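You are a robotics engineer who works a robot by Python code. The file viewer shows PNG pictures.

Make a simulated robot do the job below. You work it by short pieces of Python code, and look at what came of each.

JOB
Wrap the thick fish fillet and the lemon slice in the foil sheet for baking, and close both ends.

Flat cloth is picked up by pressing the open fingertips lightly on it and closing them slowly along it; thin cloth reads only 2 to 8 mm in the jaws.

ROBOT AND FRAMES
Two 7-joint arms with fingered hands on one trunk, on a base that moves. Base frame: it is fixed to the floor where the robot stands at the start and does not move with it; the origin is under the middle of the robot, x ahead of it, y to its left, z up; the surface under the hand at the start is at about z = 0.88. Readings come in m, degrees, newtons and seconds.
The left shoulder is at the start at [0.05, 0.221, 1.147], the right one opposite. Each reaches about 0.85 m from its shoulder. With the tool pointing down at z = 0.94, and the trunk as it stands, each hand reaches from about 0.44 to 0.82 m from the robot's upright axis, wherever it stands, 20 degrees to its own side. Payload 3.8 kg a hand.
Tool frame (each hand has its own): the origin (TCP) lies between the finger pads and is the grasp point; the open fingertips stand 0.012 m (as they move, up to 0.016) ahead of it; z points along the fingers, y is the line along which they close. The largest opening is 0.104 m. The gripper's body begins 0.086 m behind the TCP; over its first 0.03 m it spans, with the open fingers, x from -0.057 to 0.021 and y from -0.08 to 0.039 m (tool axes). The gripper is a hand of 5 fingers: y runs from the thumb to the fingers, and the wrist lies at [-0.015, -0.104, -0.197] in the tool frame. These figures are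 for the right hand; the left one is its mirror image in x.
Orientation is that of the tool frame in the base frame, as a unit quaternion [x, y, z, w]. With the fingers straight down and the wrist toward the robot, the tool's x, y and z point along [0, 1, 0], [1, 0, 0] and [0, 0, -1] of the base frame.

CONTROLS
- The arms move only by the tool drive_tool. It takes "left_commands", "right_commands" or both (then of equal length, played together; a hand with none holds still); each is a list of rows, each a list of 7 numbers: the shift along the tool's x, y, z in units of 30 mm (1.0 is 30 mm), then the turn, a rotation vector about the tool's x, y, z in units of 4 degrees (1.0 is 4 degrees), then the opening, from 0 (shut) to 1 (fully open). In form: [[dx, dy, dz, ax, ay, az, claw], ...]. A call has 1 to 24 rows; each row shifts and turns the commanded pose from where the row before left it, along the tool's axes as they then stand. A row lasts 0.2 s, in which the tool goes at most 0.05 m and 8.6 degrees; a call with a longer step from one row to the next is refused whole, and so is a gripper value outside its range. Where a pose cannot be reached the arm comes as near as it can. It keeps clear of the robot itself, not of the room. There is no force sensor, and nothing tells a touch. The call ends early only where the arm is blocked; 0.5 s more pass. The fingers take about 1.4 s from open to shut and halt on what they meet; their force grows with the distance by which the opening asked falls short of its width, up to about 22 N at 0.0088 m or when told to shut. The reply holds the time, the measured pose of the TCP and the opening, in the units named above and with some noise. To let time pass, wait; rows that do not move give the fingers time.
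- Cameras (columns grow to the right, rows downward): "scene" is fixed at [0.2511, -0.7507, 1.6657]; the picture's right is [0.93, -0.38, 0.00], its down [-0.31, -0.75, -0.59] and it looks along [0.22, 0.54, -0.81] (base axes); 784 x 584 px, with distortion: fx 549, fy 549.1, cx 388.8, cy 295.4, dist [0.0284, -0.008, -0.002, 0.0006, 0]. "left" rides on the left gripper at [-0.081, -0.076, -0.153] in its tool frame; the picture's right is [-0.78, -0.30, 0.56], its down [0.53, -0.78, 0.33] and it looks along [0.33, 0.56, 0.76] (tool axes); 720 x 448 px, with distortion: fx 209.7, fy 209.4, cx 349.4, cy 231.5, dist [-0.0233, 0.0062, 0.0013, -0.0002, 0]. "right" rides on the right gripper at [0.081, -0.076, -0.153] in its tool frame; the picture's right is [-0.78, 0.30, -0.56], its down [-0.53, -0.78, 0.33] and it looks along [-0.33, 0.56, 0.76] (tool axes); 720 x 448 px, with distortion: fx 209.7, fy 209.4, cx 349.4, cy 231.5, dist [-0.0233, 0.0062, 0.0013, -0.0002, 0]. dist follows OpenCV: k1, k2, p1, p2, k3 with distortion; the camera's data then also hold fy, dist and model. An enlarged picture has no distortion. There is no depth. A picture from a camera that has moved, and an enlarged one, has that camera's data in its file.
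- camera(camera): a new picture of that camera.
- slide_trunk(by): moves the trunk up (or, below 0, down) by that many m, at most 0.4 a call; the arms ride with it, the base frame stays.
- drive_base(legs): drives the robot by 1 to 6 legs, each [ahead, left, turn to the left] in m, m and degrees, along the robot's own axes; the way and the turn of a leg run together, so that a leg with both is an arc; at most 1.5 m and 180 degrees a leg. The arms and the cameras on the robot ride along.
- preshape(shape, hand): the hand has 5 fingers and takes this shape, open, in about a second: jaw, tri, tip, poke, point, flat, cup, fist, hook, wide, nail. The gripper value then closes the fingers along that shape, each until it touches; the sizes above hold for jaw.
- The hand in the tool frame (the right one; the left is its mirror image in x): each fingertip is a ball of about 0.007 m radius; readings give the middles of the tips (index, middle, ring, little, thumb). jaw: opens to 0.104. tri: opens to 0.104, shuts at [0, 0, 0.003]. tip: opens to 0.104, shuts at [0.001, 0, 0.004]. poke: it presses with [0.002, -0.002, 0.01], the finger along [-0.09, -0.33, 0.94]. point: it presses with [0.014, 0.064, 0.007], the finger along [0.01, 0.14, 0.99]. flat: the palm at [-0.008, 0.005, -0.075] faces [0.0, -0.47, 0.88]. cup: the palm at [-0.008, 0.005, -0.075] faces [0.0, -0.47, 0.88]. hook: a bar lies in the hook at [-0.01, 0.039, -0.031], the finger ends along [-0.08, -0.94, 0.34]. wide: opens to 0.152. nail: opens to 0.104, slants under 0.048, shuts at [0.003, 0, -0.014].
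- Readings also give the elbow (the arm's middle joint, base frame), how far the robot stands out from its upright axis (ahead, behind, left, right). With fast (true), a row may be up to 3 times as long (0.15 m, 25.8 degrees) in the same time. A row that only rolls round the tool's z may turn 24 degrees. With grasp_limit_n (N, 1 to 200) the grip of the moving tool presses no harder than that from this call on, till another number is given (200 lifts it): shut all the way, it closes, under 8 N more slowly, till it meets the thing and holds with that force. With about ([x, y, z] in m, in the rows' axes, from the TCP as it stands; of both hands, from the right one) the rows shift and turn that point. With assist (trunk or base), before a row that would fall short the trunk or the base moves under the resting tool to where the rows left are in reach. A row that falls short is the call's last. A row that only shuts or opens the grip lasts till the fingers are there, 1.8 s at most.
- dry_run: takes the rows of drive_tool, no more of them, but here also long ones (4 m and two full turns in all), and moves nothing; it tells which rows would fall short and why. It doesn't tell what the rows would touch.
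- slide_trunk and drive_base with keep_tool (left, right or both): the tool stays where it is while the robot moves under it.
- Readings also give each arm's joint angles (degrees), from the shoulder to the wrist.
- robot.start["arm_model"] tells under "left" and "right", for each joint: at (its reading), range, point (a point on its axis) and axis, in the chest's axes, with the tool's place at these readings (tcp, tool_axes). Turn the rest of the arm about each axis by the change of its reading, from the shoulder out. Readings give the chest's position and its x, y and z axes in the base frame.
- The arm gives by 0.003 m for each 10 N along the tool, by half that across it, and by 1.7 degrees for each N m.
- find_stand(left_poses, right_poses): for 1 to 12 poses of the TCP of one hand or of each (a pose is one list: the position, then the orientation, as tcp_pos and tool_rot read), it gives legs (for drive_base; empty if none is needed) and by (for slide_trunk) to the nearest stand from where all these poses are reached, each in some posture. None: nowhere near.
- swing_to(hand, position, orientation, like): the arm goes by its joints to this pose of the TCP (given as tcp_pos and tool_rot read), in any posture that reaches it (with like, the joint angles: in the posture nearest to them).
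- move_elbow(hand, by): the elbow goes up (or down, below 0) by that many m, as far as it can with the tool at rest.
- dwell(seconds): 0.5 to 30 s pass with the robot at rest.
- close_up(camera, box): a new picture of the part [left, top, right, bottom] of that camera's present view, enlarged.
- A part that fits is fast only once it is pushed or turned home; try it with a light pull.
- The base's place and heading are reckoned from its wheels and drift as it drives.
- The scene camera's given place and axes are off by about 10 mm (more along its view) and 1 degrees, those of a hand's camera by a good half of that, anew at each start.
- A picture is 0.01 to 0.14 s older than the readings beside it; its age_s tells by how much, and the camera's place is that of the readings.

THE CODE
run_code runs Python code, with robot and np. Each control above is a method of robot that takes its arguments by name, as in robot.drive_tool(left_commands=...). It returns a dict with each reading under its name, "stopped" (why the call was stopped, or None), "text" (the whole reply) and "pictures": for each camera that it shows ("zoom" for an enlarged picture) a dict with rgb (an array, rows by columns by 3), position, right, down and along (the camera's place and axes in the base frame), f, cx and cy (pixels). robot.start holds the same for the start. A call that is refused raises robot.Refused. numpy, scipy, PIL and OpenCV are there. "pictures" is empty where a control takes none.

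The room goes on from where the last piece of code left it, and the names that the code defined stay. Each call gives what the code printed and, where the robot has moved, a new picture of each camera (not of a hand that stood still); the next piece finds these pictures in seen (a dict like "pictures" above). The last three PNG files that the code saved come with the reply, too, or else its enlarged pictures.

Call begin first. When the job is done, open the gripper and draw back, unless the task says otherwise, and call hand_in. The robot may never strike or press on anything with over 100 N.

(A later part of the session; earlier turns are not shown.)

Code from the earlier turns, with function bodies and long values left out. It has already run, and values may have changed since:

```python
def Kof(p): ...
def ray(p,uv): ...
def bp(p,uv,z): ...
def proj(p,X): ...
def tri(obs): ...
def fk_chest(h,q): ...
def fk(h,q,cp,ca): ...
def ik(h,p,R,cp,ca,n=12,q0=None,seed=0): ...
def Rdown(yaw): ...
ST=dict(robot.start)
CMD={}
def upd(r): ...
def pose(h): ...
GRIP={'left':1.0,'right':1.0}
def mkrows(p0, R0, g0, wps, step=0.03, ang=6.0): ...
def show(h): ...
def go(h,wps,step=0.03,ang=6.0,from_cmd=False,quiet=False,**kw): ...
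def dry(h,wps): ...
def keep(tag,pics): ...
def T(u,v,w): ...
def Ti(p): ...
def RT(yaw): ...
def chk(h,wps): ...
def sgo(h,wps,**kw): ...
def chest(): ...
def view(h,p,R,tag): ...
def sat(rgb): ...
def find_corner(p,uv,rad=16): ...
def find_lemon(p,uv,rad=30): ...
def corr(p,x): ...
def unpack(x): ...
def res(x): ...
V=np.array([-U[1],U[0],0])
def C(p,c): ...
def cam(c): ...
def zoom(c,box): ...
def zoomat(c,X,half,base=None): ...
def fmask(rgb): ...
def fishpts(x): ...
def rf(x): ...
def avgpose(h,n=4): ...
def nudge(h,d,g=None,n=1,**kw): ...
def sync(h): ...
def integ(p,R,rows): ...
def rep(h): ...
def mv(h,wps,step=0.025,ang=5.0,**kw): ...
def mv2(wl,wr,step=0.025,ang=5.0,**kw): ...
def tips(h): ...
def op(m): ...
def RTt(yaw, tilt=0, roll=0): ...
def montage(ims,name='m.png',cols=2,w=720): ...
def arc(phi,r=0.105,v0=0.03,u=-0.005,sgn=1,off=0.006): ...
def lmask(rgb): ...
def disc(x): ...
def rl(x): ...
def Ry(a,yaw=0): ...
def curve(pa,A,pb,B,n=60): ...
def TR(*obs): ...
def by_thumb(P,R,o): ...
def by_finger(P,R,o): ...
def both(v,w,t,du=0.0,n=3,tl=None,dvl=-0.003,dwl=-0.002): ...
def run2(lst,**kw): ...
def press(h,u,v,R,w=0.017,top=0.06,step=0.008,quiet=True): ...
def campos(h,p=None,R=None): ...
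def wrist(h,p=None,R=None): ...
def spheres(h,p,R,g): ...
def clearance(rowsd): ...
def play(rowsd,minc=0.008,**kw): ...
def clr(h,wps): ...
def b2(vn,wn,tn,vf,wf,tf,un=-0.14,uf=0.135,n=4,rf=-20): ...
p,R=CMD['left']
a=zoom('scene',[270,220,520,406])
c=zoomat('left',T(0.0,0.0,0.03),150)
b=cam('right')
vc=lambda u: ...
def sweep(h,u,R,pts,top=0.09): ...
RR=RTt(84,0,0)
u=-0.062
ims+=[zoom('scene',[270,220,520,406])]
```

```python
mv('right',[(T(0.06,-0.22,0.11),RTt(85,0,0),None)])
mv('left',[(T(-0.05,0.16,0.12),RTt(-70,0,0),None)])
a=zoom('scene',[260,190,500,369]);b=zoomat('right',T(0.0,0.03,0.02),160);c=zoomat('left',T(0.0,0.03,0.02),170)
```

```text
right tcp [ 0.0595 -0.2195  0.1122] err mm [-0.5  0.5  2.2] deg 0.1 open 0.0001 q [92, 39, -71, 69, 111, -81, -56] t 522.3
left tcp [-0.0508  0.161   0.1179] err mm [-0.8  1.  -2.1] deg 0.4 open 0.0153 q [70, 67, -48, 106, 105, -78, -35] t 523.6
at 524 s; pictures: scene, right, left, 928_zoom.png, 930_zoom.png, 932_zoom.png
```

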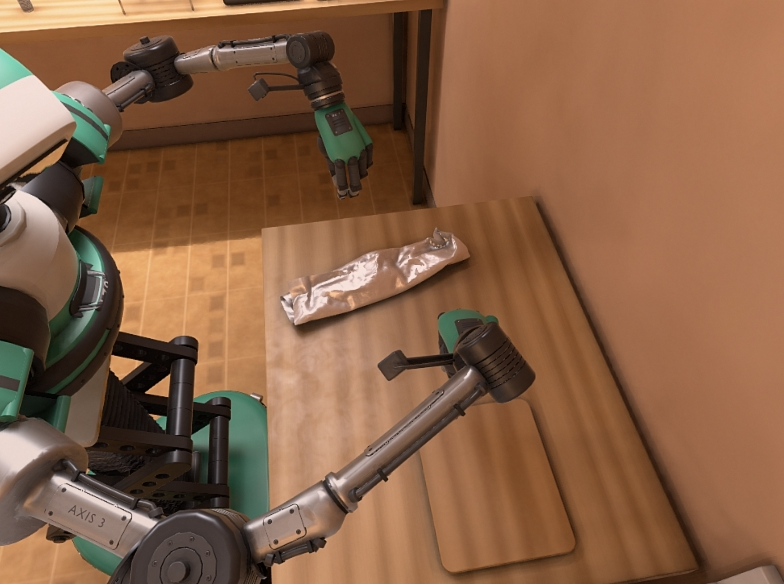

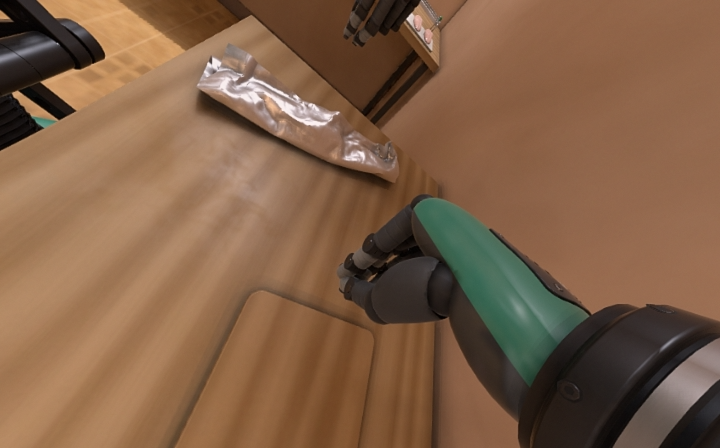

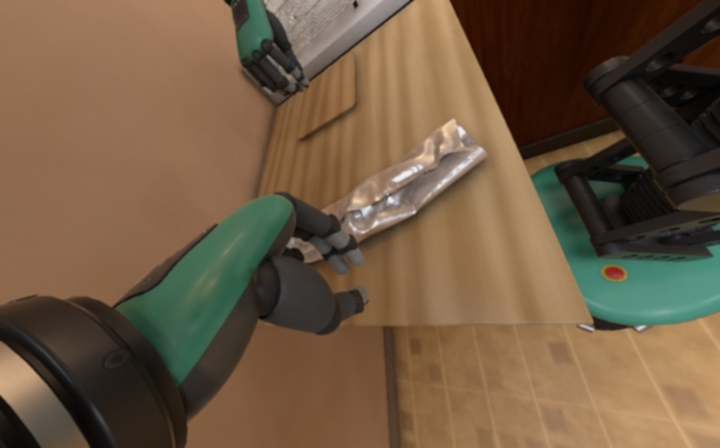

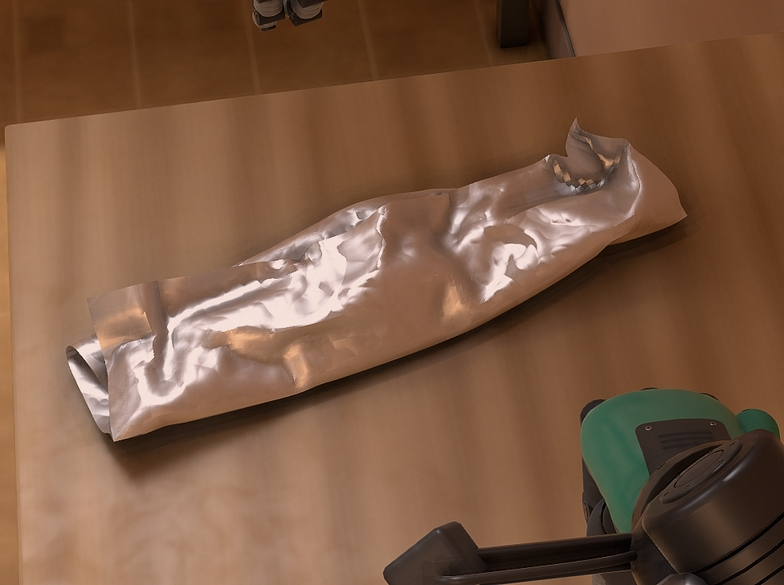

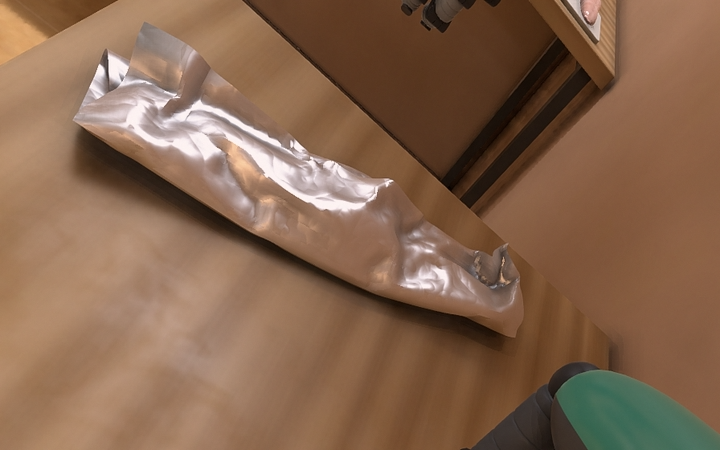

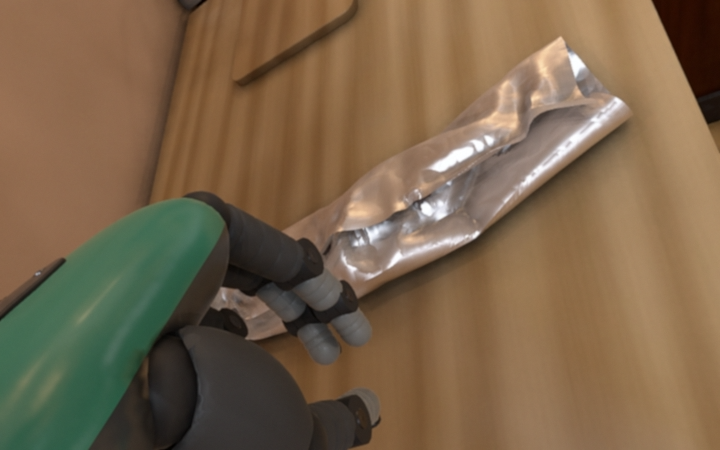

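```python
print('nearR',TR((a,(114,441)),(b,(74,119)),(c,(561,37))))
print('nearL',TR((a,(68,346)),(b,(106,49)),(c,(630,112))))
print('nearTop',TR((a,(89,298)),(b,(144,22)),(c,(600,102))))
print('farR',TR((a,(686,215)),(b,(515,337))),'fartip',TR((a,(576,118)),(b,(507,243))))
print('lemon pt',TR((a,(388,207)),(b,(390,180))))
print('dentR',TR((a,(303,387)),(b,(250,228))))
print('left b',Ti(bp(c,[(630,117),(550,177),(480,236),(420,266),(365,294),(280,333),(250,340)],0.888)))
print('right b',Ti(bp(a,[(200,417),(303,392),(400,358),(480,322),(560,279),(610,246)],0.892)))
```

```text
nearR [-0.1599 -0.0572  0.0272  0.0011]
nearL [-0.1817  0.013   0.0197  0.0008]
nearTop [-0.1664  0.0208  0.0469  0.0016]
farR [0.1648 0.043  0.0238 0.0007] fartip [0.1113 0.0964 0.0561 0.0004]
lemon pt [-0.0027  0.0488  0.0566  0.0002]
dentR [-0.0623 -0.0322  0.0143  0.0017]
left b [[-0.1833  0.0077  0.008 ]
 [-0.1342  0.0311  0.008 ]
 [-0.0857  0.0586  0.008 ]
 [-0.0418  0.069   0.008 ]
 [ 0.0036  0.08    0.008 ]
 [ 0.0855  0.0962  0.008 ]
 [ 0.1194  0.0967  0.008 ]]
right b [[-0.1162 -0.0395  0.012 ]
 [-0.0612 -0.0326  0.012 ]
 [-0.0073 -0.0191  0.012 ]
 [ 0.0393 -0.0024  0.012 ]
 [ 0.0882  0.0196  0.012 ]
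 [ 0.1207  0.038   0.012 ]]
at 524 s; pictures: none, as the robot has not moved
```

```python
PC=np.array([-0.006,0.031]);PY=17.0
def PF(s,b,w):
    a=np.radians(PY);return T(PC[0]+s*np.cos(a)-b*np.sin(a),PC[1]+s*np.sin(a)+b*np.cos(a),w)
mv('left',[(T(-0.03,0.27,0.12),RTt(-80,-10,0),None)])
mv('right',[(T(0.0,-0.05,0.11),RT(40),op(0.08)),(PF(0,0.005,0.085),RT(17),None)])
mv('right',[(PF(0,0.005,0.05),None,None)],step=0.008)
for w in (0.046,0.043,0.040,0.037):
    mv('right',[(PF(0,0.005,w),None,None),(None,None,None,1)])
montage([zoomat('right',PF(0,0,0.03),150),zoomat('left',PF(0,0,0.03),110)])
```

```text
left tcp [-0.0306  0.2695  0.1174] err mm [-0.6 -0.5 -2.6] deg 0.1 open 0.0153 q [66, 69, -42, 82, 120, -88, -68] t 525.2
right tcp [-0.0072  0.0343  0.0898] err mm [ 0.2 -1.5  4.8] deg 0.3 open 0.0817 q [102, 14, -90, 94, 60, -75, 68] t 528.5
right tcp [-0.0058  0.0357  0.0514] err mm [ 1.6 -0.   1.4] deg 0.0 open 0.0817 q [98, 13, -92, 94, 56, -73, 69] t 529.8
right tcp [-0.0067  0.0362  0.0489] err mm [0.8 0.4 2.9] deg 0.4 open 0.0817 q [98, 14, -93, 94, 55, -72, 70] t 530.5
right tcp [-0.0057  0.0357  0.0456] err mm [ 1.7 -0.1  2.6] deg 0.4 open 0.0817 q [98, 14, -93, 94, 55, -72, 70] t 531.1
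right tcp [-0.0058  0.0347  0.0432] err mm [ 1.7 -1.1  3.2] deg 0.2 open 0.0817 q [98, 14, -93, 94, 55, -72, 70] t 531.7
right tcp [-0.0062  0.035   0.0391] err mm [ 1.3 -0.7  2.1] deg 0.2 open 0.0817 q [97, 14, -93, 94, 54, -71, 70] t 532.3
at 532 s; pictures: scene, right, left, m.png
```

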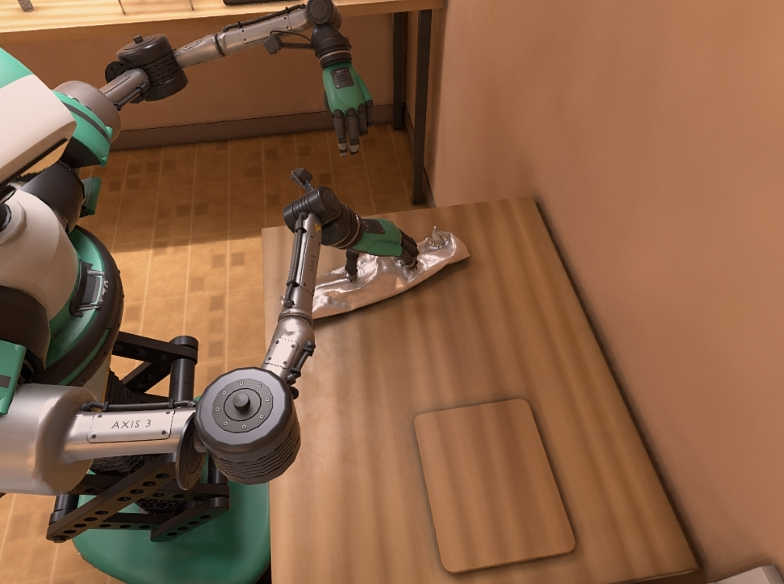

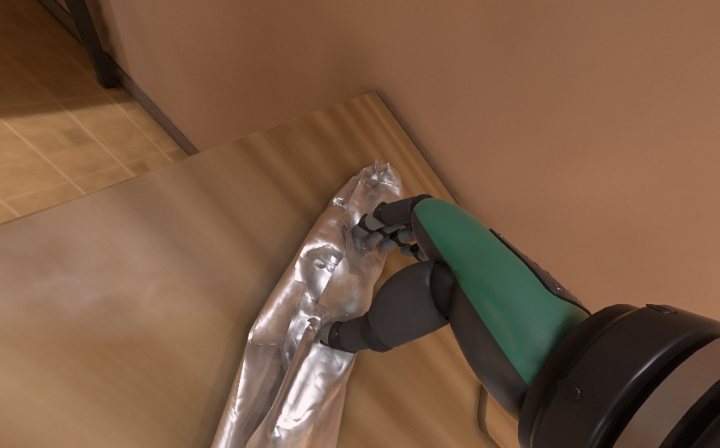

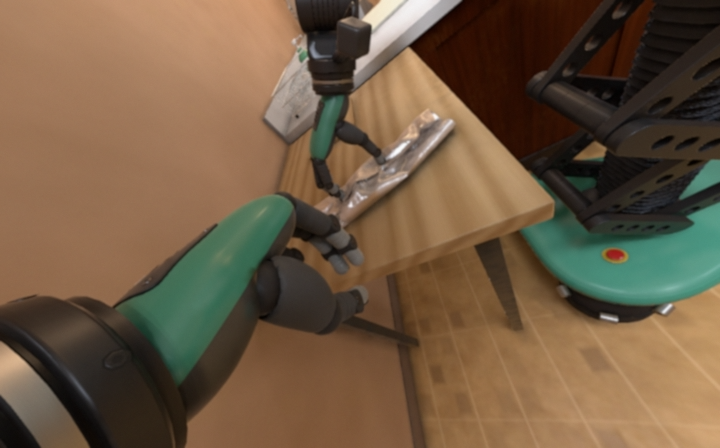

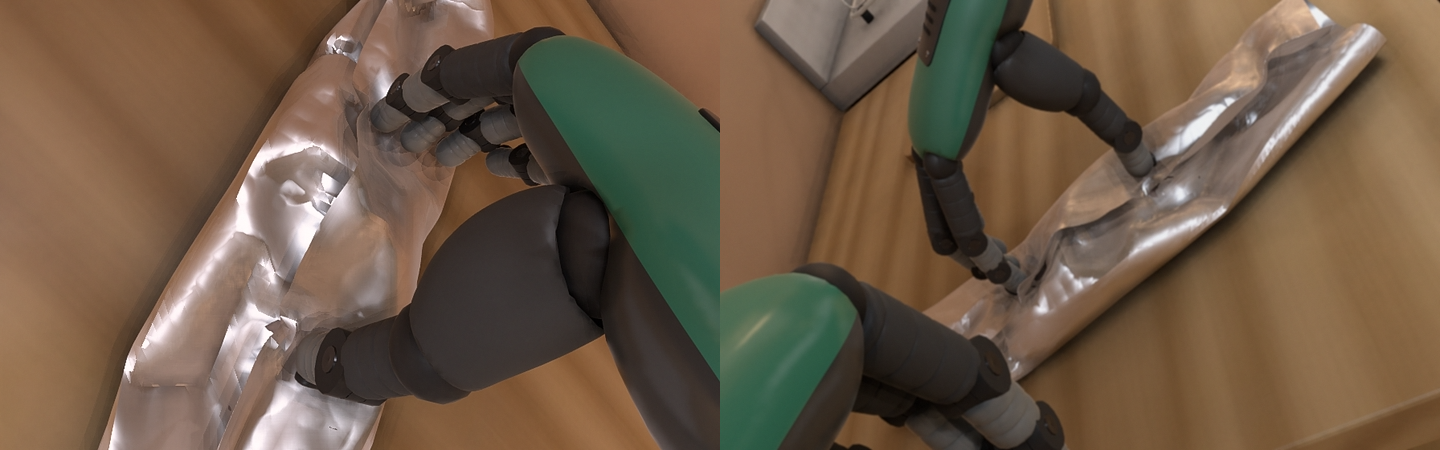

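```python
for w in (0.035,0.033,0.031):
    mv('right',[(PF(0,0.005,w),None,None),(None,None,None,1)])
    if Ti(ST['right_tcp_pos'])[2]-w>0.0042: break
print(w,tips('right'))
W0=w
mv('right',[(T(-0.012,0.025,w),RT(37),None)],step=0.004,ang=3)
montage([zoomat('right',PF(0,0,0.03),150),zoomat('left',PF(0,0,0.03),110)])
```

```text
right tcp [-0.0086  0.0359  0.0387] err mm [-1.1  0.1  3.7] deg 0.2 open 0.0817 q [97, 14, -93, 94, 54, -71, 70] t 533.0
right tcp [-0.0077  0.0368  0.0363] err mm [-0.3  1.   3.3] deg 0.2 open 0.0817 q [97, 13, -93, 94, 54, -71, 70] t 533.6
right tcp [-0.0086  0.0359  0.0372] err mm [-1.1  0.1  6.2] deg 0.4 open 0.0795 q [97, 13, -93, 94, 54, -71, 70] t 534.7
0.031 [[ 0.0313  0.0543  0.0328]
 [ 0.0389  0.0385  0.0331]
 [ 0.04    0.0223  0.0368]
 [ 0.0451  0.0075  0.0497]
 [-0.0513  0.0221  0.0327]]
right tcp [-0.0111  0.0243  0.0348] err mm [ 0.9 -0.7  3.8] deg 0.5 open 0.0792 q [97, 20, -93, 96, 61, -59, 48] t 536.7
at 537 s; pictures: scene, right, m.png
```

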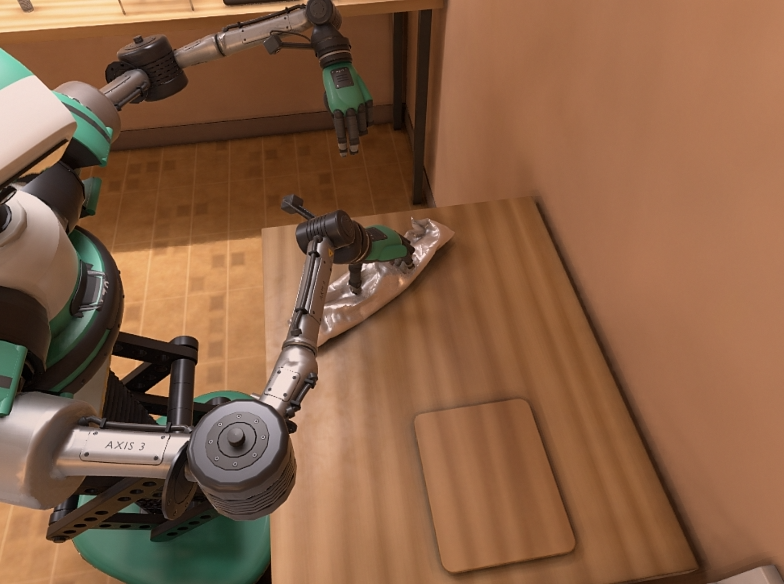

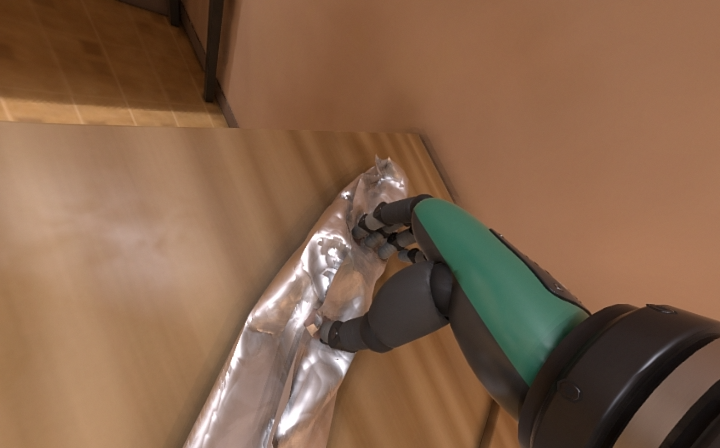

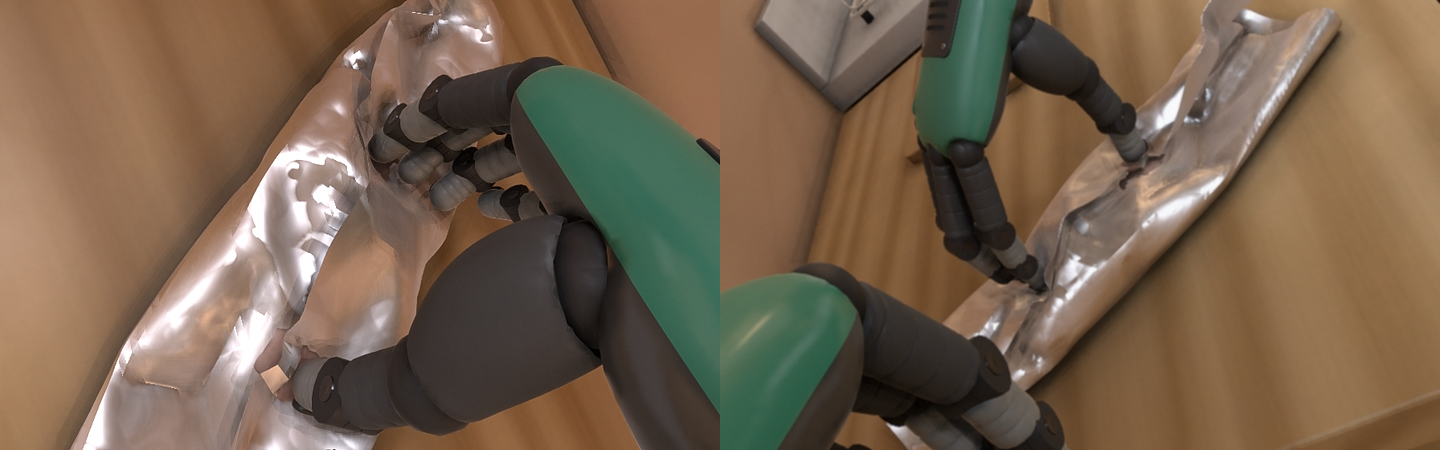

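```python
mv('right',[(T(-0.022,0.005,0.0322),RT(62),None)],step=0.004,ang=3)
ims=[zoom('right',[190,130,490,430]),zoomat('left',PF(0,0,0.03),130)]
mv('right',[(T(-0.032,-0.012,0.0322),RT(90),None)],step=0.004,ang=3)
ims+=[zoom('right',[190,130,490,430]),zoomat('left',PF(0,0,0.03),130)]
mv('right',[(T(-0.032,-0.012,0.08),None,None)],step=0.008)
mv('right',[(T(-0.02,-0.25,0.13),RT(80),None)])
montage(ims)
a=zoom('scene',[250,200,530,409])
```

```text
right tcp [-0.0211  0.0057  0.0357] err mm [0.9 0.7 3.5] deg 0.5 open 0.0793 q [94, 26, -90, 95, 81, -52, 9] t 539.0
right tcp [-0.0304 -0.012   0.0344] err mm [1.6 0.  2.2] deg 0.2 open 0.0792 q [89, 26, -83, 87, 102, -60, -35] t 542.4
right tcp [-0.0313 -0.0135  0.0811] err mm [ 0.7 -1.5  1.1] deg 0.1 open 0.0814 q [94, 26, -82, 87, 105, -64, -33] t 544.4
right tcp [-0.0214 -0.2511  0.1309] err mm [-1.4 -1.1  0.9] deg 0.4 open 0.0815 q [96, 59, -76, 96, 115, -75, -44] t 547.0
at 547 s; pictures: scene, right, m.png
```

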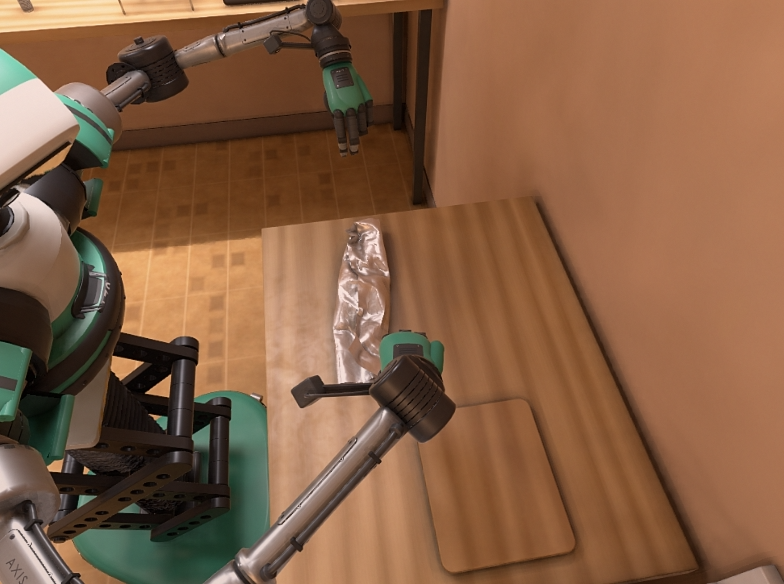

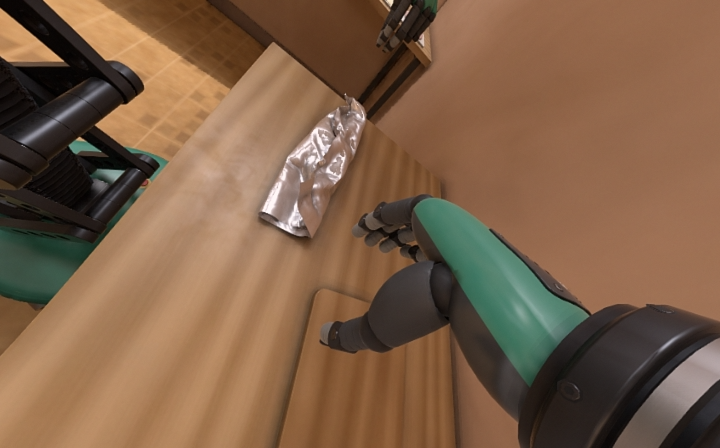

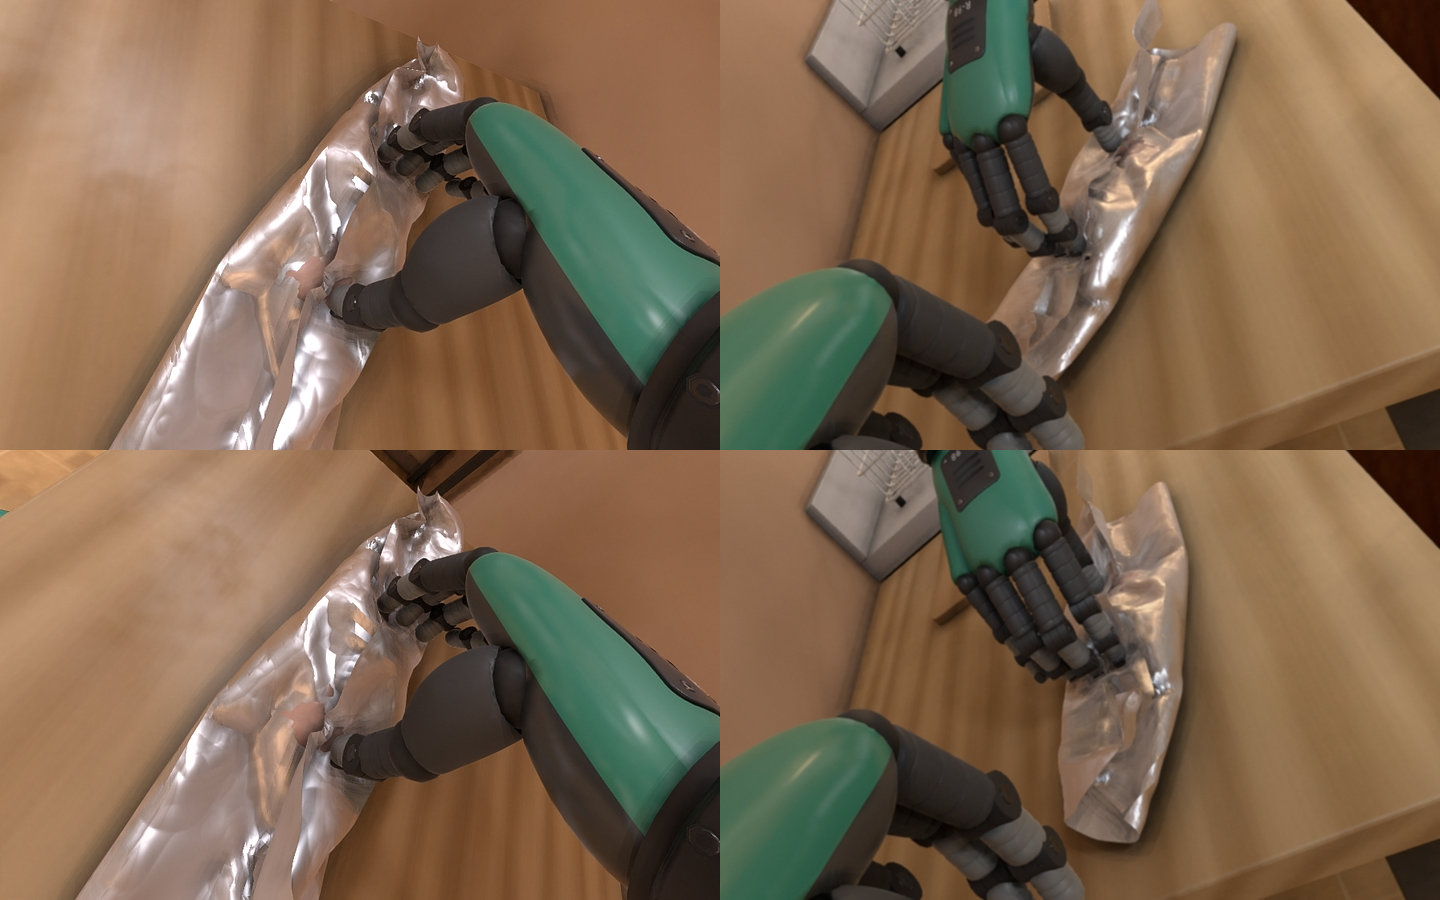

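```python
mv('right',[(T(0.06,-0.17,0.085),RT(70),op(0.03))])
mv('left',[(T(0.06,0.17,0.09),RTt(-70,0,0),None)])
b=zoomat('right',T(-0.035,-0.04,0.02),190);c=zoomat('left',T(-0.035,0.03,0.02),190);a=zoom('scene',[240,205,490,395])
```

```text
right tcp [ 0.0608 -0.17    0.0863] err mm [0.8 0.  1.3] deg 0.4 open 0.0332 q [94, 40, -80, 79, 106, -65, -35] t 548.5
left tcp [0.0584 0.1729 0.0864] err mm [-1.6  2.9 -3.6] deg 0.4 open 0.0153 q [77, 48, -53, 75, 98, -82, -49] t 550.3
at 550 s; pictures: scene, right, left, 987_zoom.png, 989_zoom.png, 990_zoom.png
```

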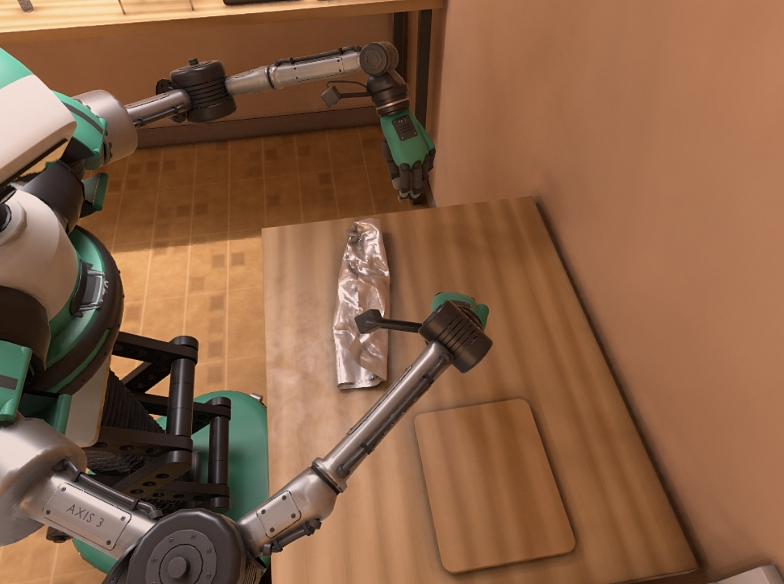

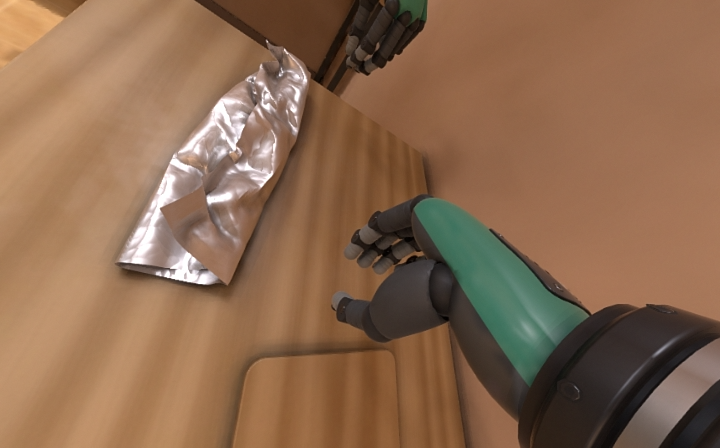

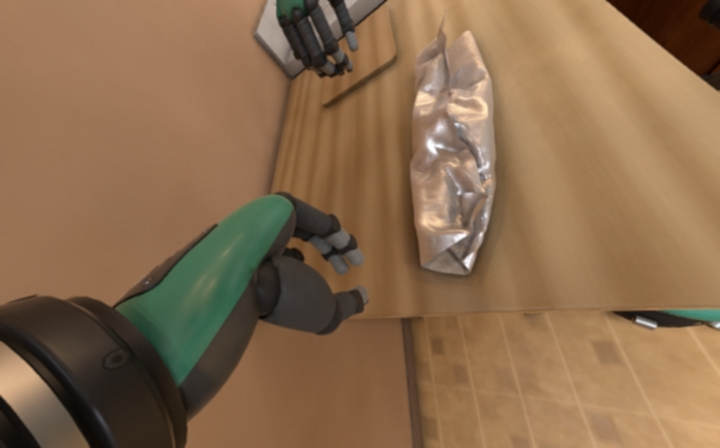

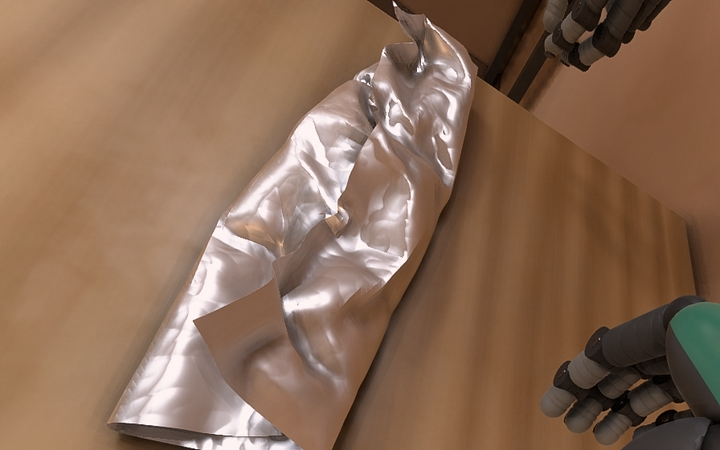

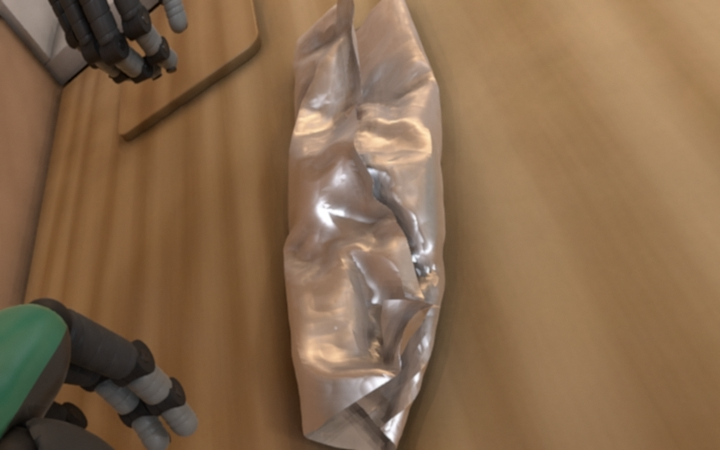

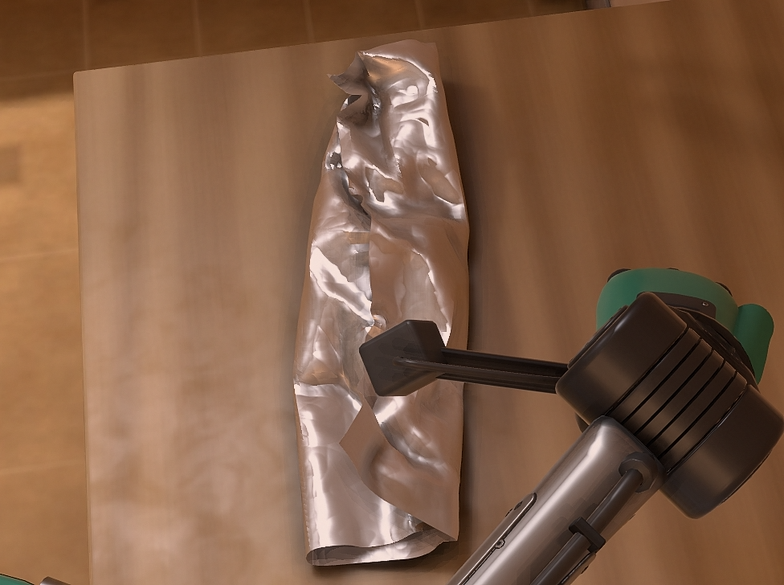

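```python
rr=C(seen['right'],'right');ll=C(seen['left'],'left')
print('R end near',TR((a,(307,556)),(rr,(116,263)),(ll,(469,29))))
print('R end far',TR((a,(457,540)),(rr,(227,285))))
print('R flap corner',TR((a,(339,444)),(rr,(159,208)),(ll,(444,12))))
print('R flap kink',TR((a,(366,402)),(b,(275,279))))
print('L end far',TR((a,(436,43)),(ll,(421,266))))
print('L end near',Ti(bp(ll,[(468,274)],0.895)))
print('L tip',TR((a,(329,77)),(b,(394,2)),(c,(385,301))))
print('near side',Ti(bp(a,[(307,556),(298,450),(294,383),(305,280),(322,180)],0.89)))
print('far side',Ti(bp(a,[(457,540),(462,430),(466,320),(468,222),(452,120)],0.89)))
print('seam',curve(a,[(368,210),(371,260),(372,310)],b,[(378,125),(355,170),(338,205),(335,215)]))
```

```text
R end near [-0.1014 -0.1746  0.0189  0.0024]
R end far [-0.0258 -0.1809  0.0224  0.0009]
R flap corner [-0.0768 -0.1454  0.0724  0.0037]
R flap kink [-0.0627 -0.1095  0.0512  0.0006]
L end far [0.0147 0.1575 0.0294 0.0002]
L end near [[-0.0234  0.168   0.015 ]]
L tip [-0.0495  0.1099  0.0616  0.0112]
near side [[-0.1028 -0.171   0.01  ]
 [-0.1008 -0.108   0.01  ]
 [-0.0986 -0.0654  0.01  ]
 [-0.0852  0.0033  0.01  ]
 [-0.0673  0.0755  0.01  ]]
far side [[-0.0258 -0.1746  0.01  ]
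 [-0.0127 -0.1101  0.01  ]
 [ 0.0011 -0.0394  0.01  ]
 [ 0.0136  0.0296  0.01  ]
 [ 0.0168  0.1099  0.01  ]]
seam [[-0.0438  0.0379  0.0228  0.    ]
 [-0.0471 -0.0039  0.0301  0.    ]
 [-0.0506 -0.0325  0.0222  0.    ]]
at 550 s; pictures: none, as the robot has not moved
```

```python
import inspect
rep('left'); rep('right')
z=zoom('scene',[240,205,490,395])
```

```text
left tcp [0.0584 0.1729 0.0864] err mm [-1.6  2.9 -3.6] deg 0.4 open 0.0153 q [77, 48, -53, 75, 98, -82, -49] t 550.3
right tcp [ 0.0605 -0.1696  0.0868] err mm [0.5 0.4 1.8] deg 0.3 open 0.0309 q [94, 40, -80, 79, 106, -65, -35] t 550.3
at 550 s; pictures: 992_zoom.png
```

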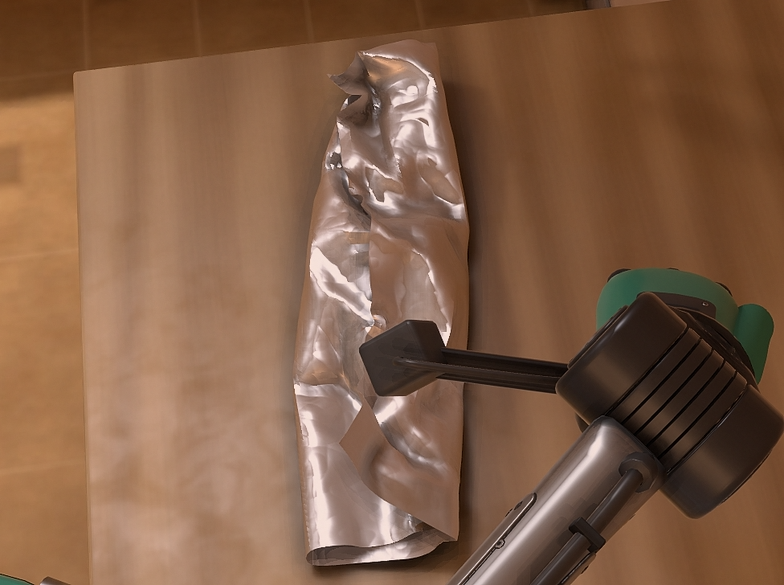

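```python
s0=cam('scene'); l0=cam('left'); r0=cam('right')
montage([s0,l0,r0],'m.png',cols=2,w=784)
```

```text
at 550 s; pictures: m.png
```

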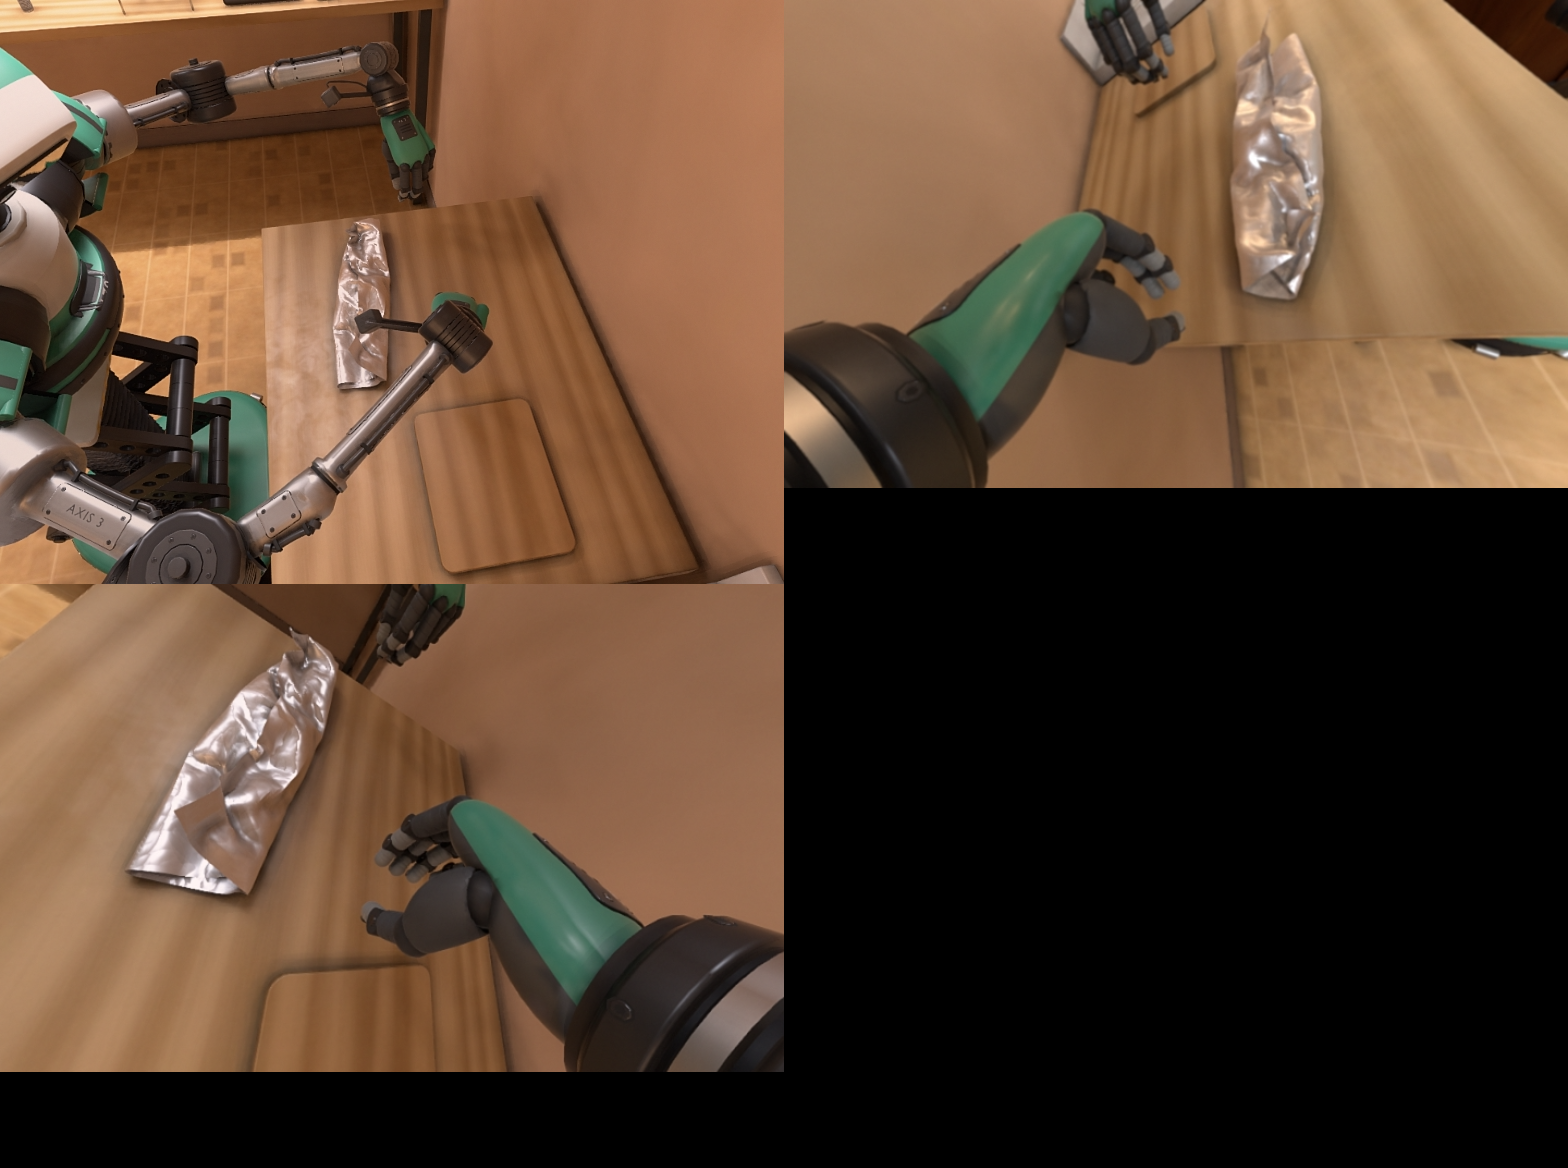

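```python
PC=[-0.04,-0.005];PY=81
R=RT(81)
mv('right',[(T(0.04,-0.165,0.10),R,0.0),(PF(-0.15,0.012,0.10),R,0.0)],quiet=True)
a=zoom('scene',[240,255,490,445])
mv('right',[(PF(-0.15,0.012,0.05),R,0.0)],step=0.012,quiet=True)
b=zoomat('right',PF(-0.14,0,0.02),130)
mv('right',[(PF(-0.15,0.012,0.018),R,0.0),(None,None,None,1)],step=0.008)
c=zoomat('right',PF(-0.14,0,0.02),130)
d=zoom('scene',[240,205,490,395])
montage([a,b,c,d],'m.png',cols=2,w=784)
```

```text
right tcp [-0.0758 -0.1507  0.0196] err mm [-0.4  0.5  1.6] deg 0.4 open 0.0001 q [86, 55, -83, 111, 100, -56, -31] t 555.0
at 555 s; pictures: scene, right, m.png
```

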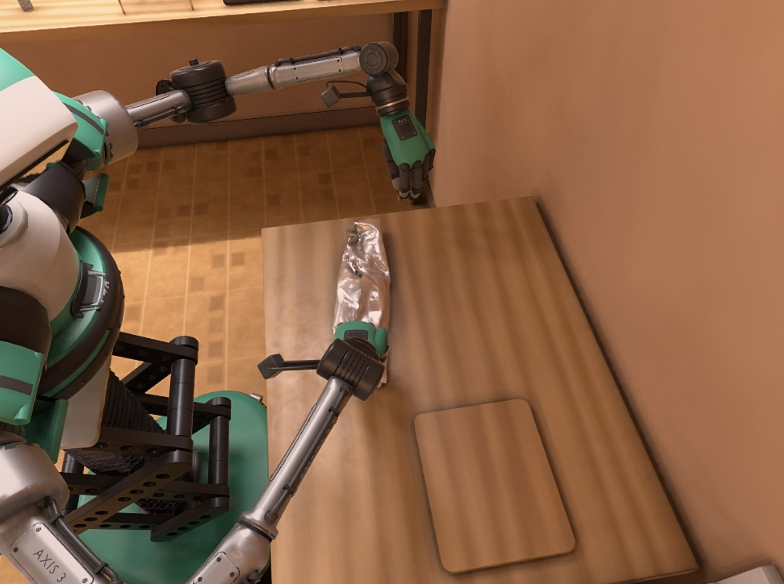

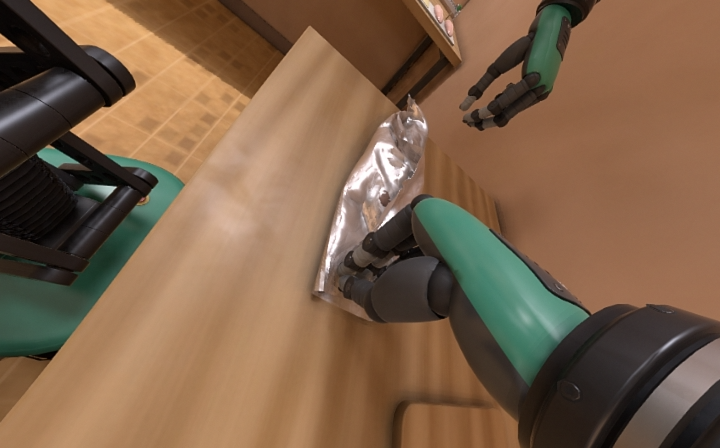

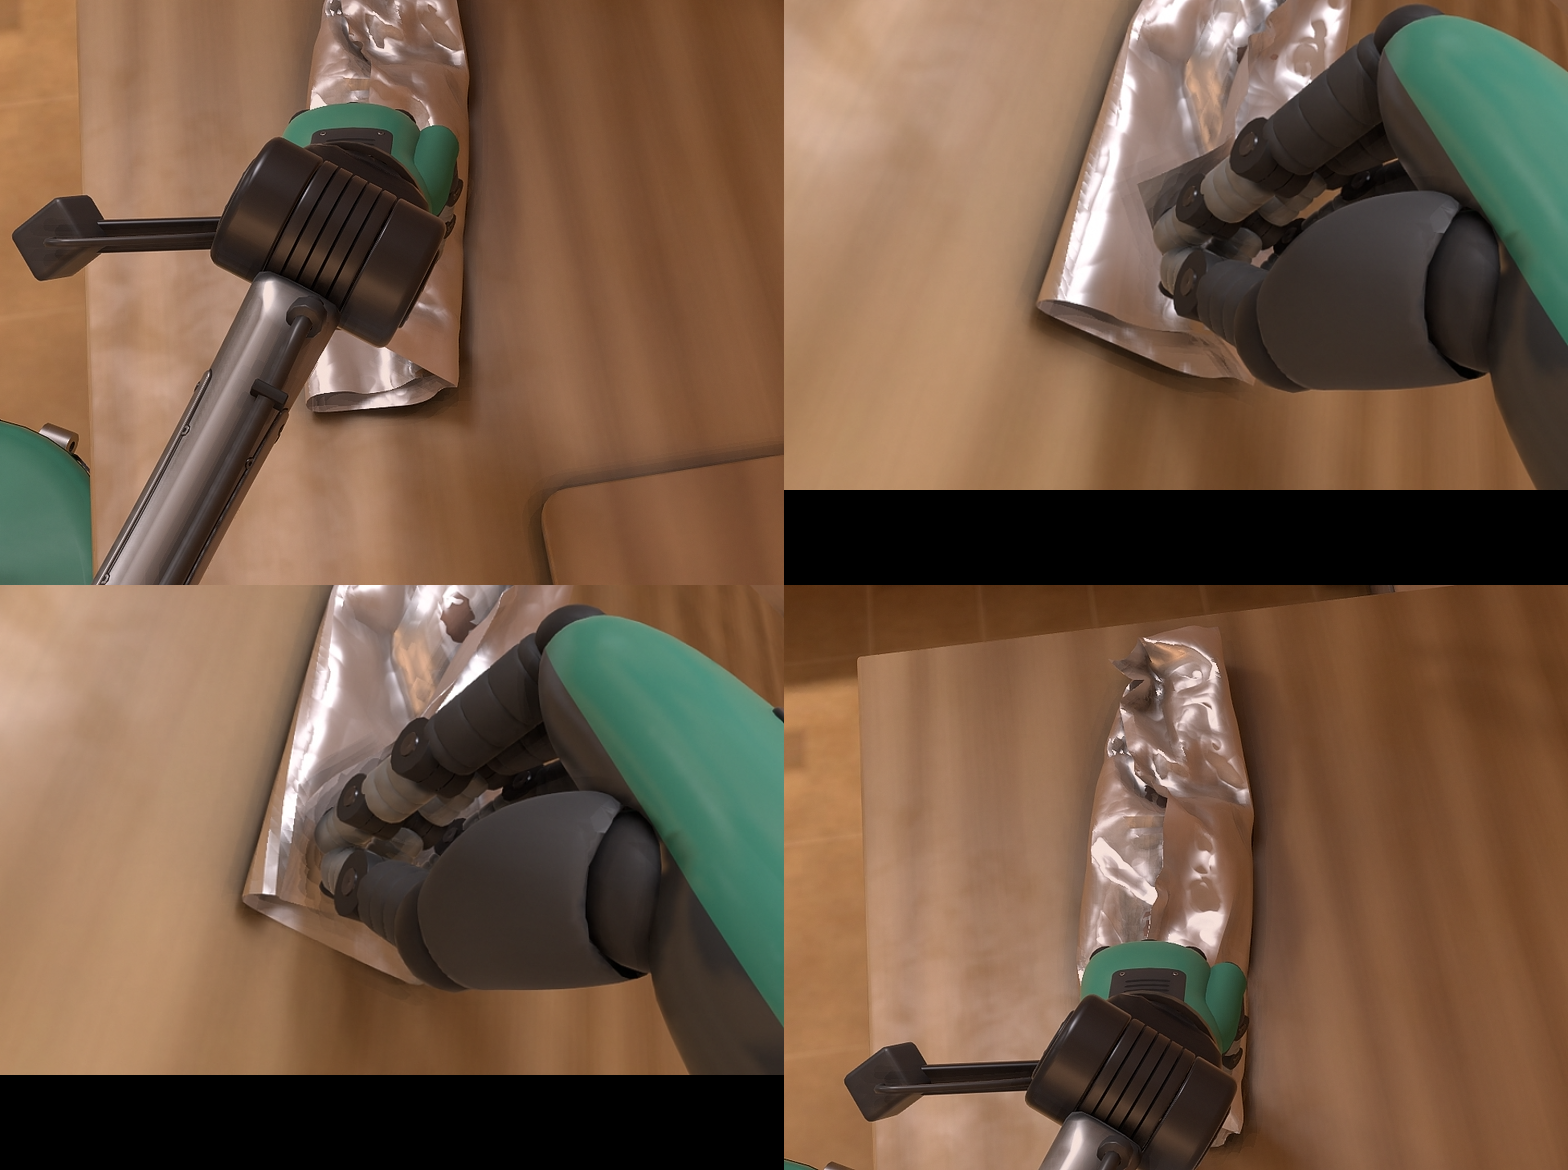

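```python
def pr(h,s,b,R,w,top=0.06,step=0.008,quiet=True):
    u,v,_=Ti(PF(s,b,0));return press(h,u,v,R,w,top,step,quiet)
mv('right',[(PF(-0.15,0.012,0.0145),R,0.0),(None,None,None,1)],step=0.008)
mv('right',[(PF(-0.15,0.012,0.065),R,0.0)],step=0.012,quiet=True)
a=zoomat('right',PF(-0.14,0,0.02),130)
print(pr('right',-0.127,0.018,R,0.015,top=0.065))
b=zoomat('right',PF(-0.14,0,0.02),130)
mv('right',[(PF(-0.20,-0.03,0.09),R,0.0)],quiet=True)
c=zoomat('right',PF(-0.12,0,0.02),130)
d=zoom('scene',[240,205,490,395])
montage([a,b,c,d],'m.png',cols=2,w=784)
```

```text
right tcp [-0.0747 -0.1511  0.0168] err mm [0.6 0.2 2.3] deg 0.4 open 0.0001 q [85, 55, -83, 110, 100, -56, -31] t 555.5
[-0.0767 -0.1289  0.016 ]
at 562 s; pictures: scene, right, m.png
```

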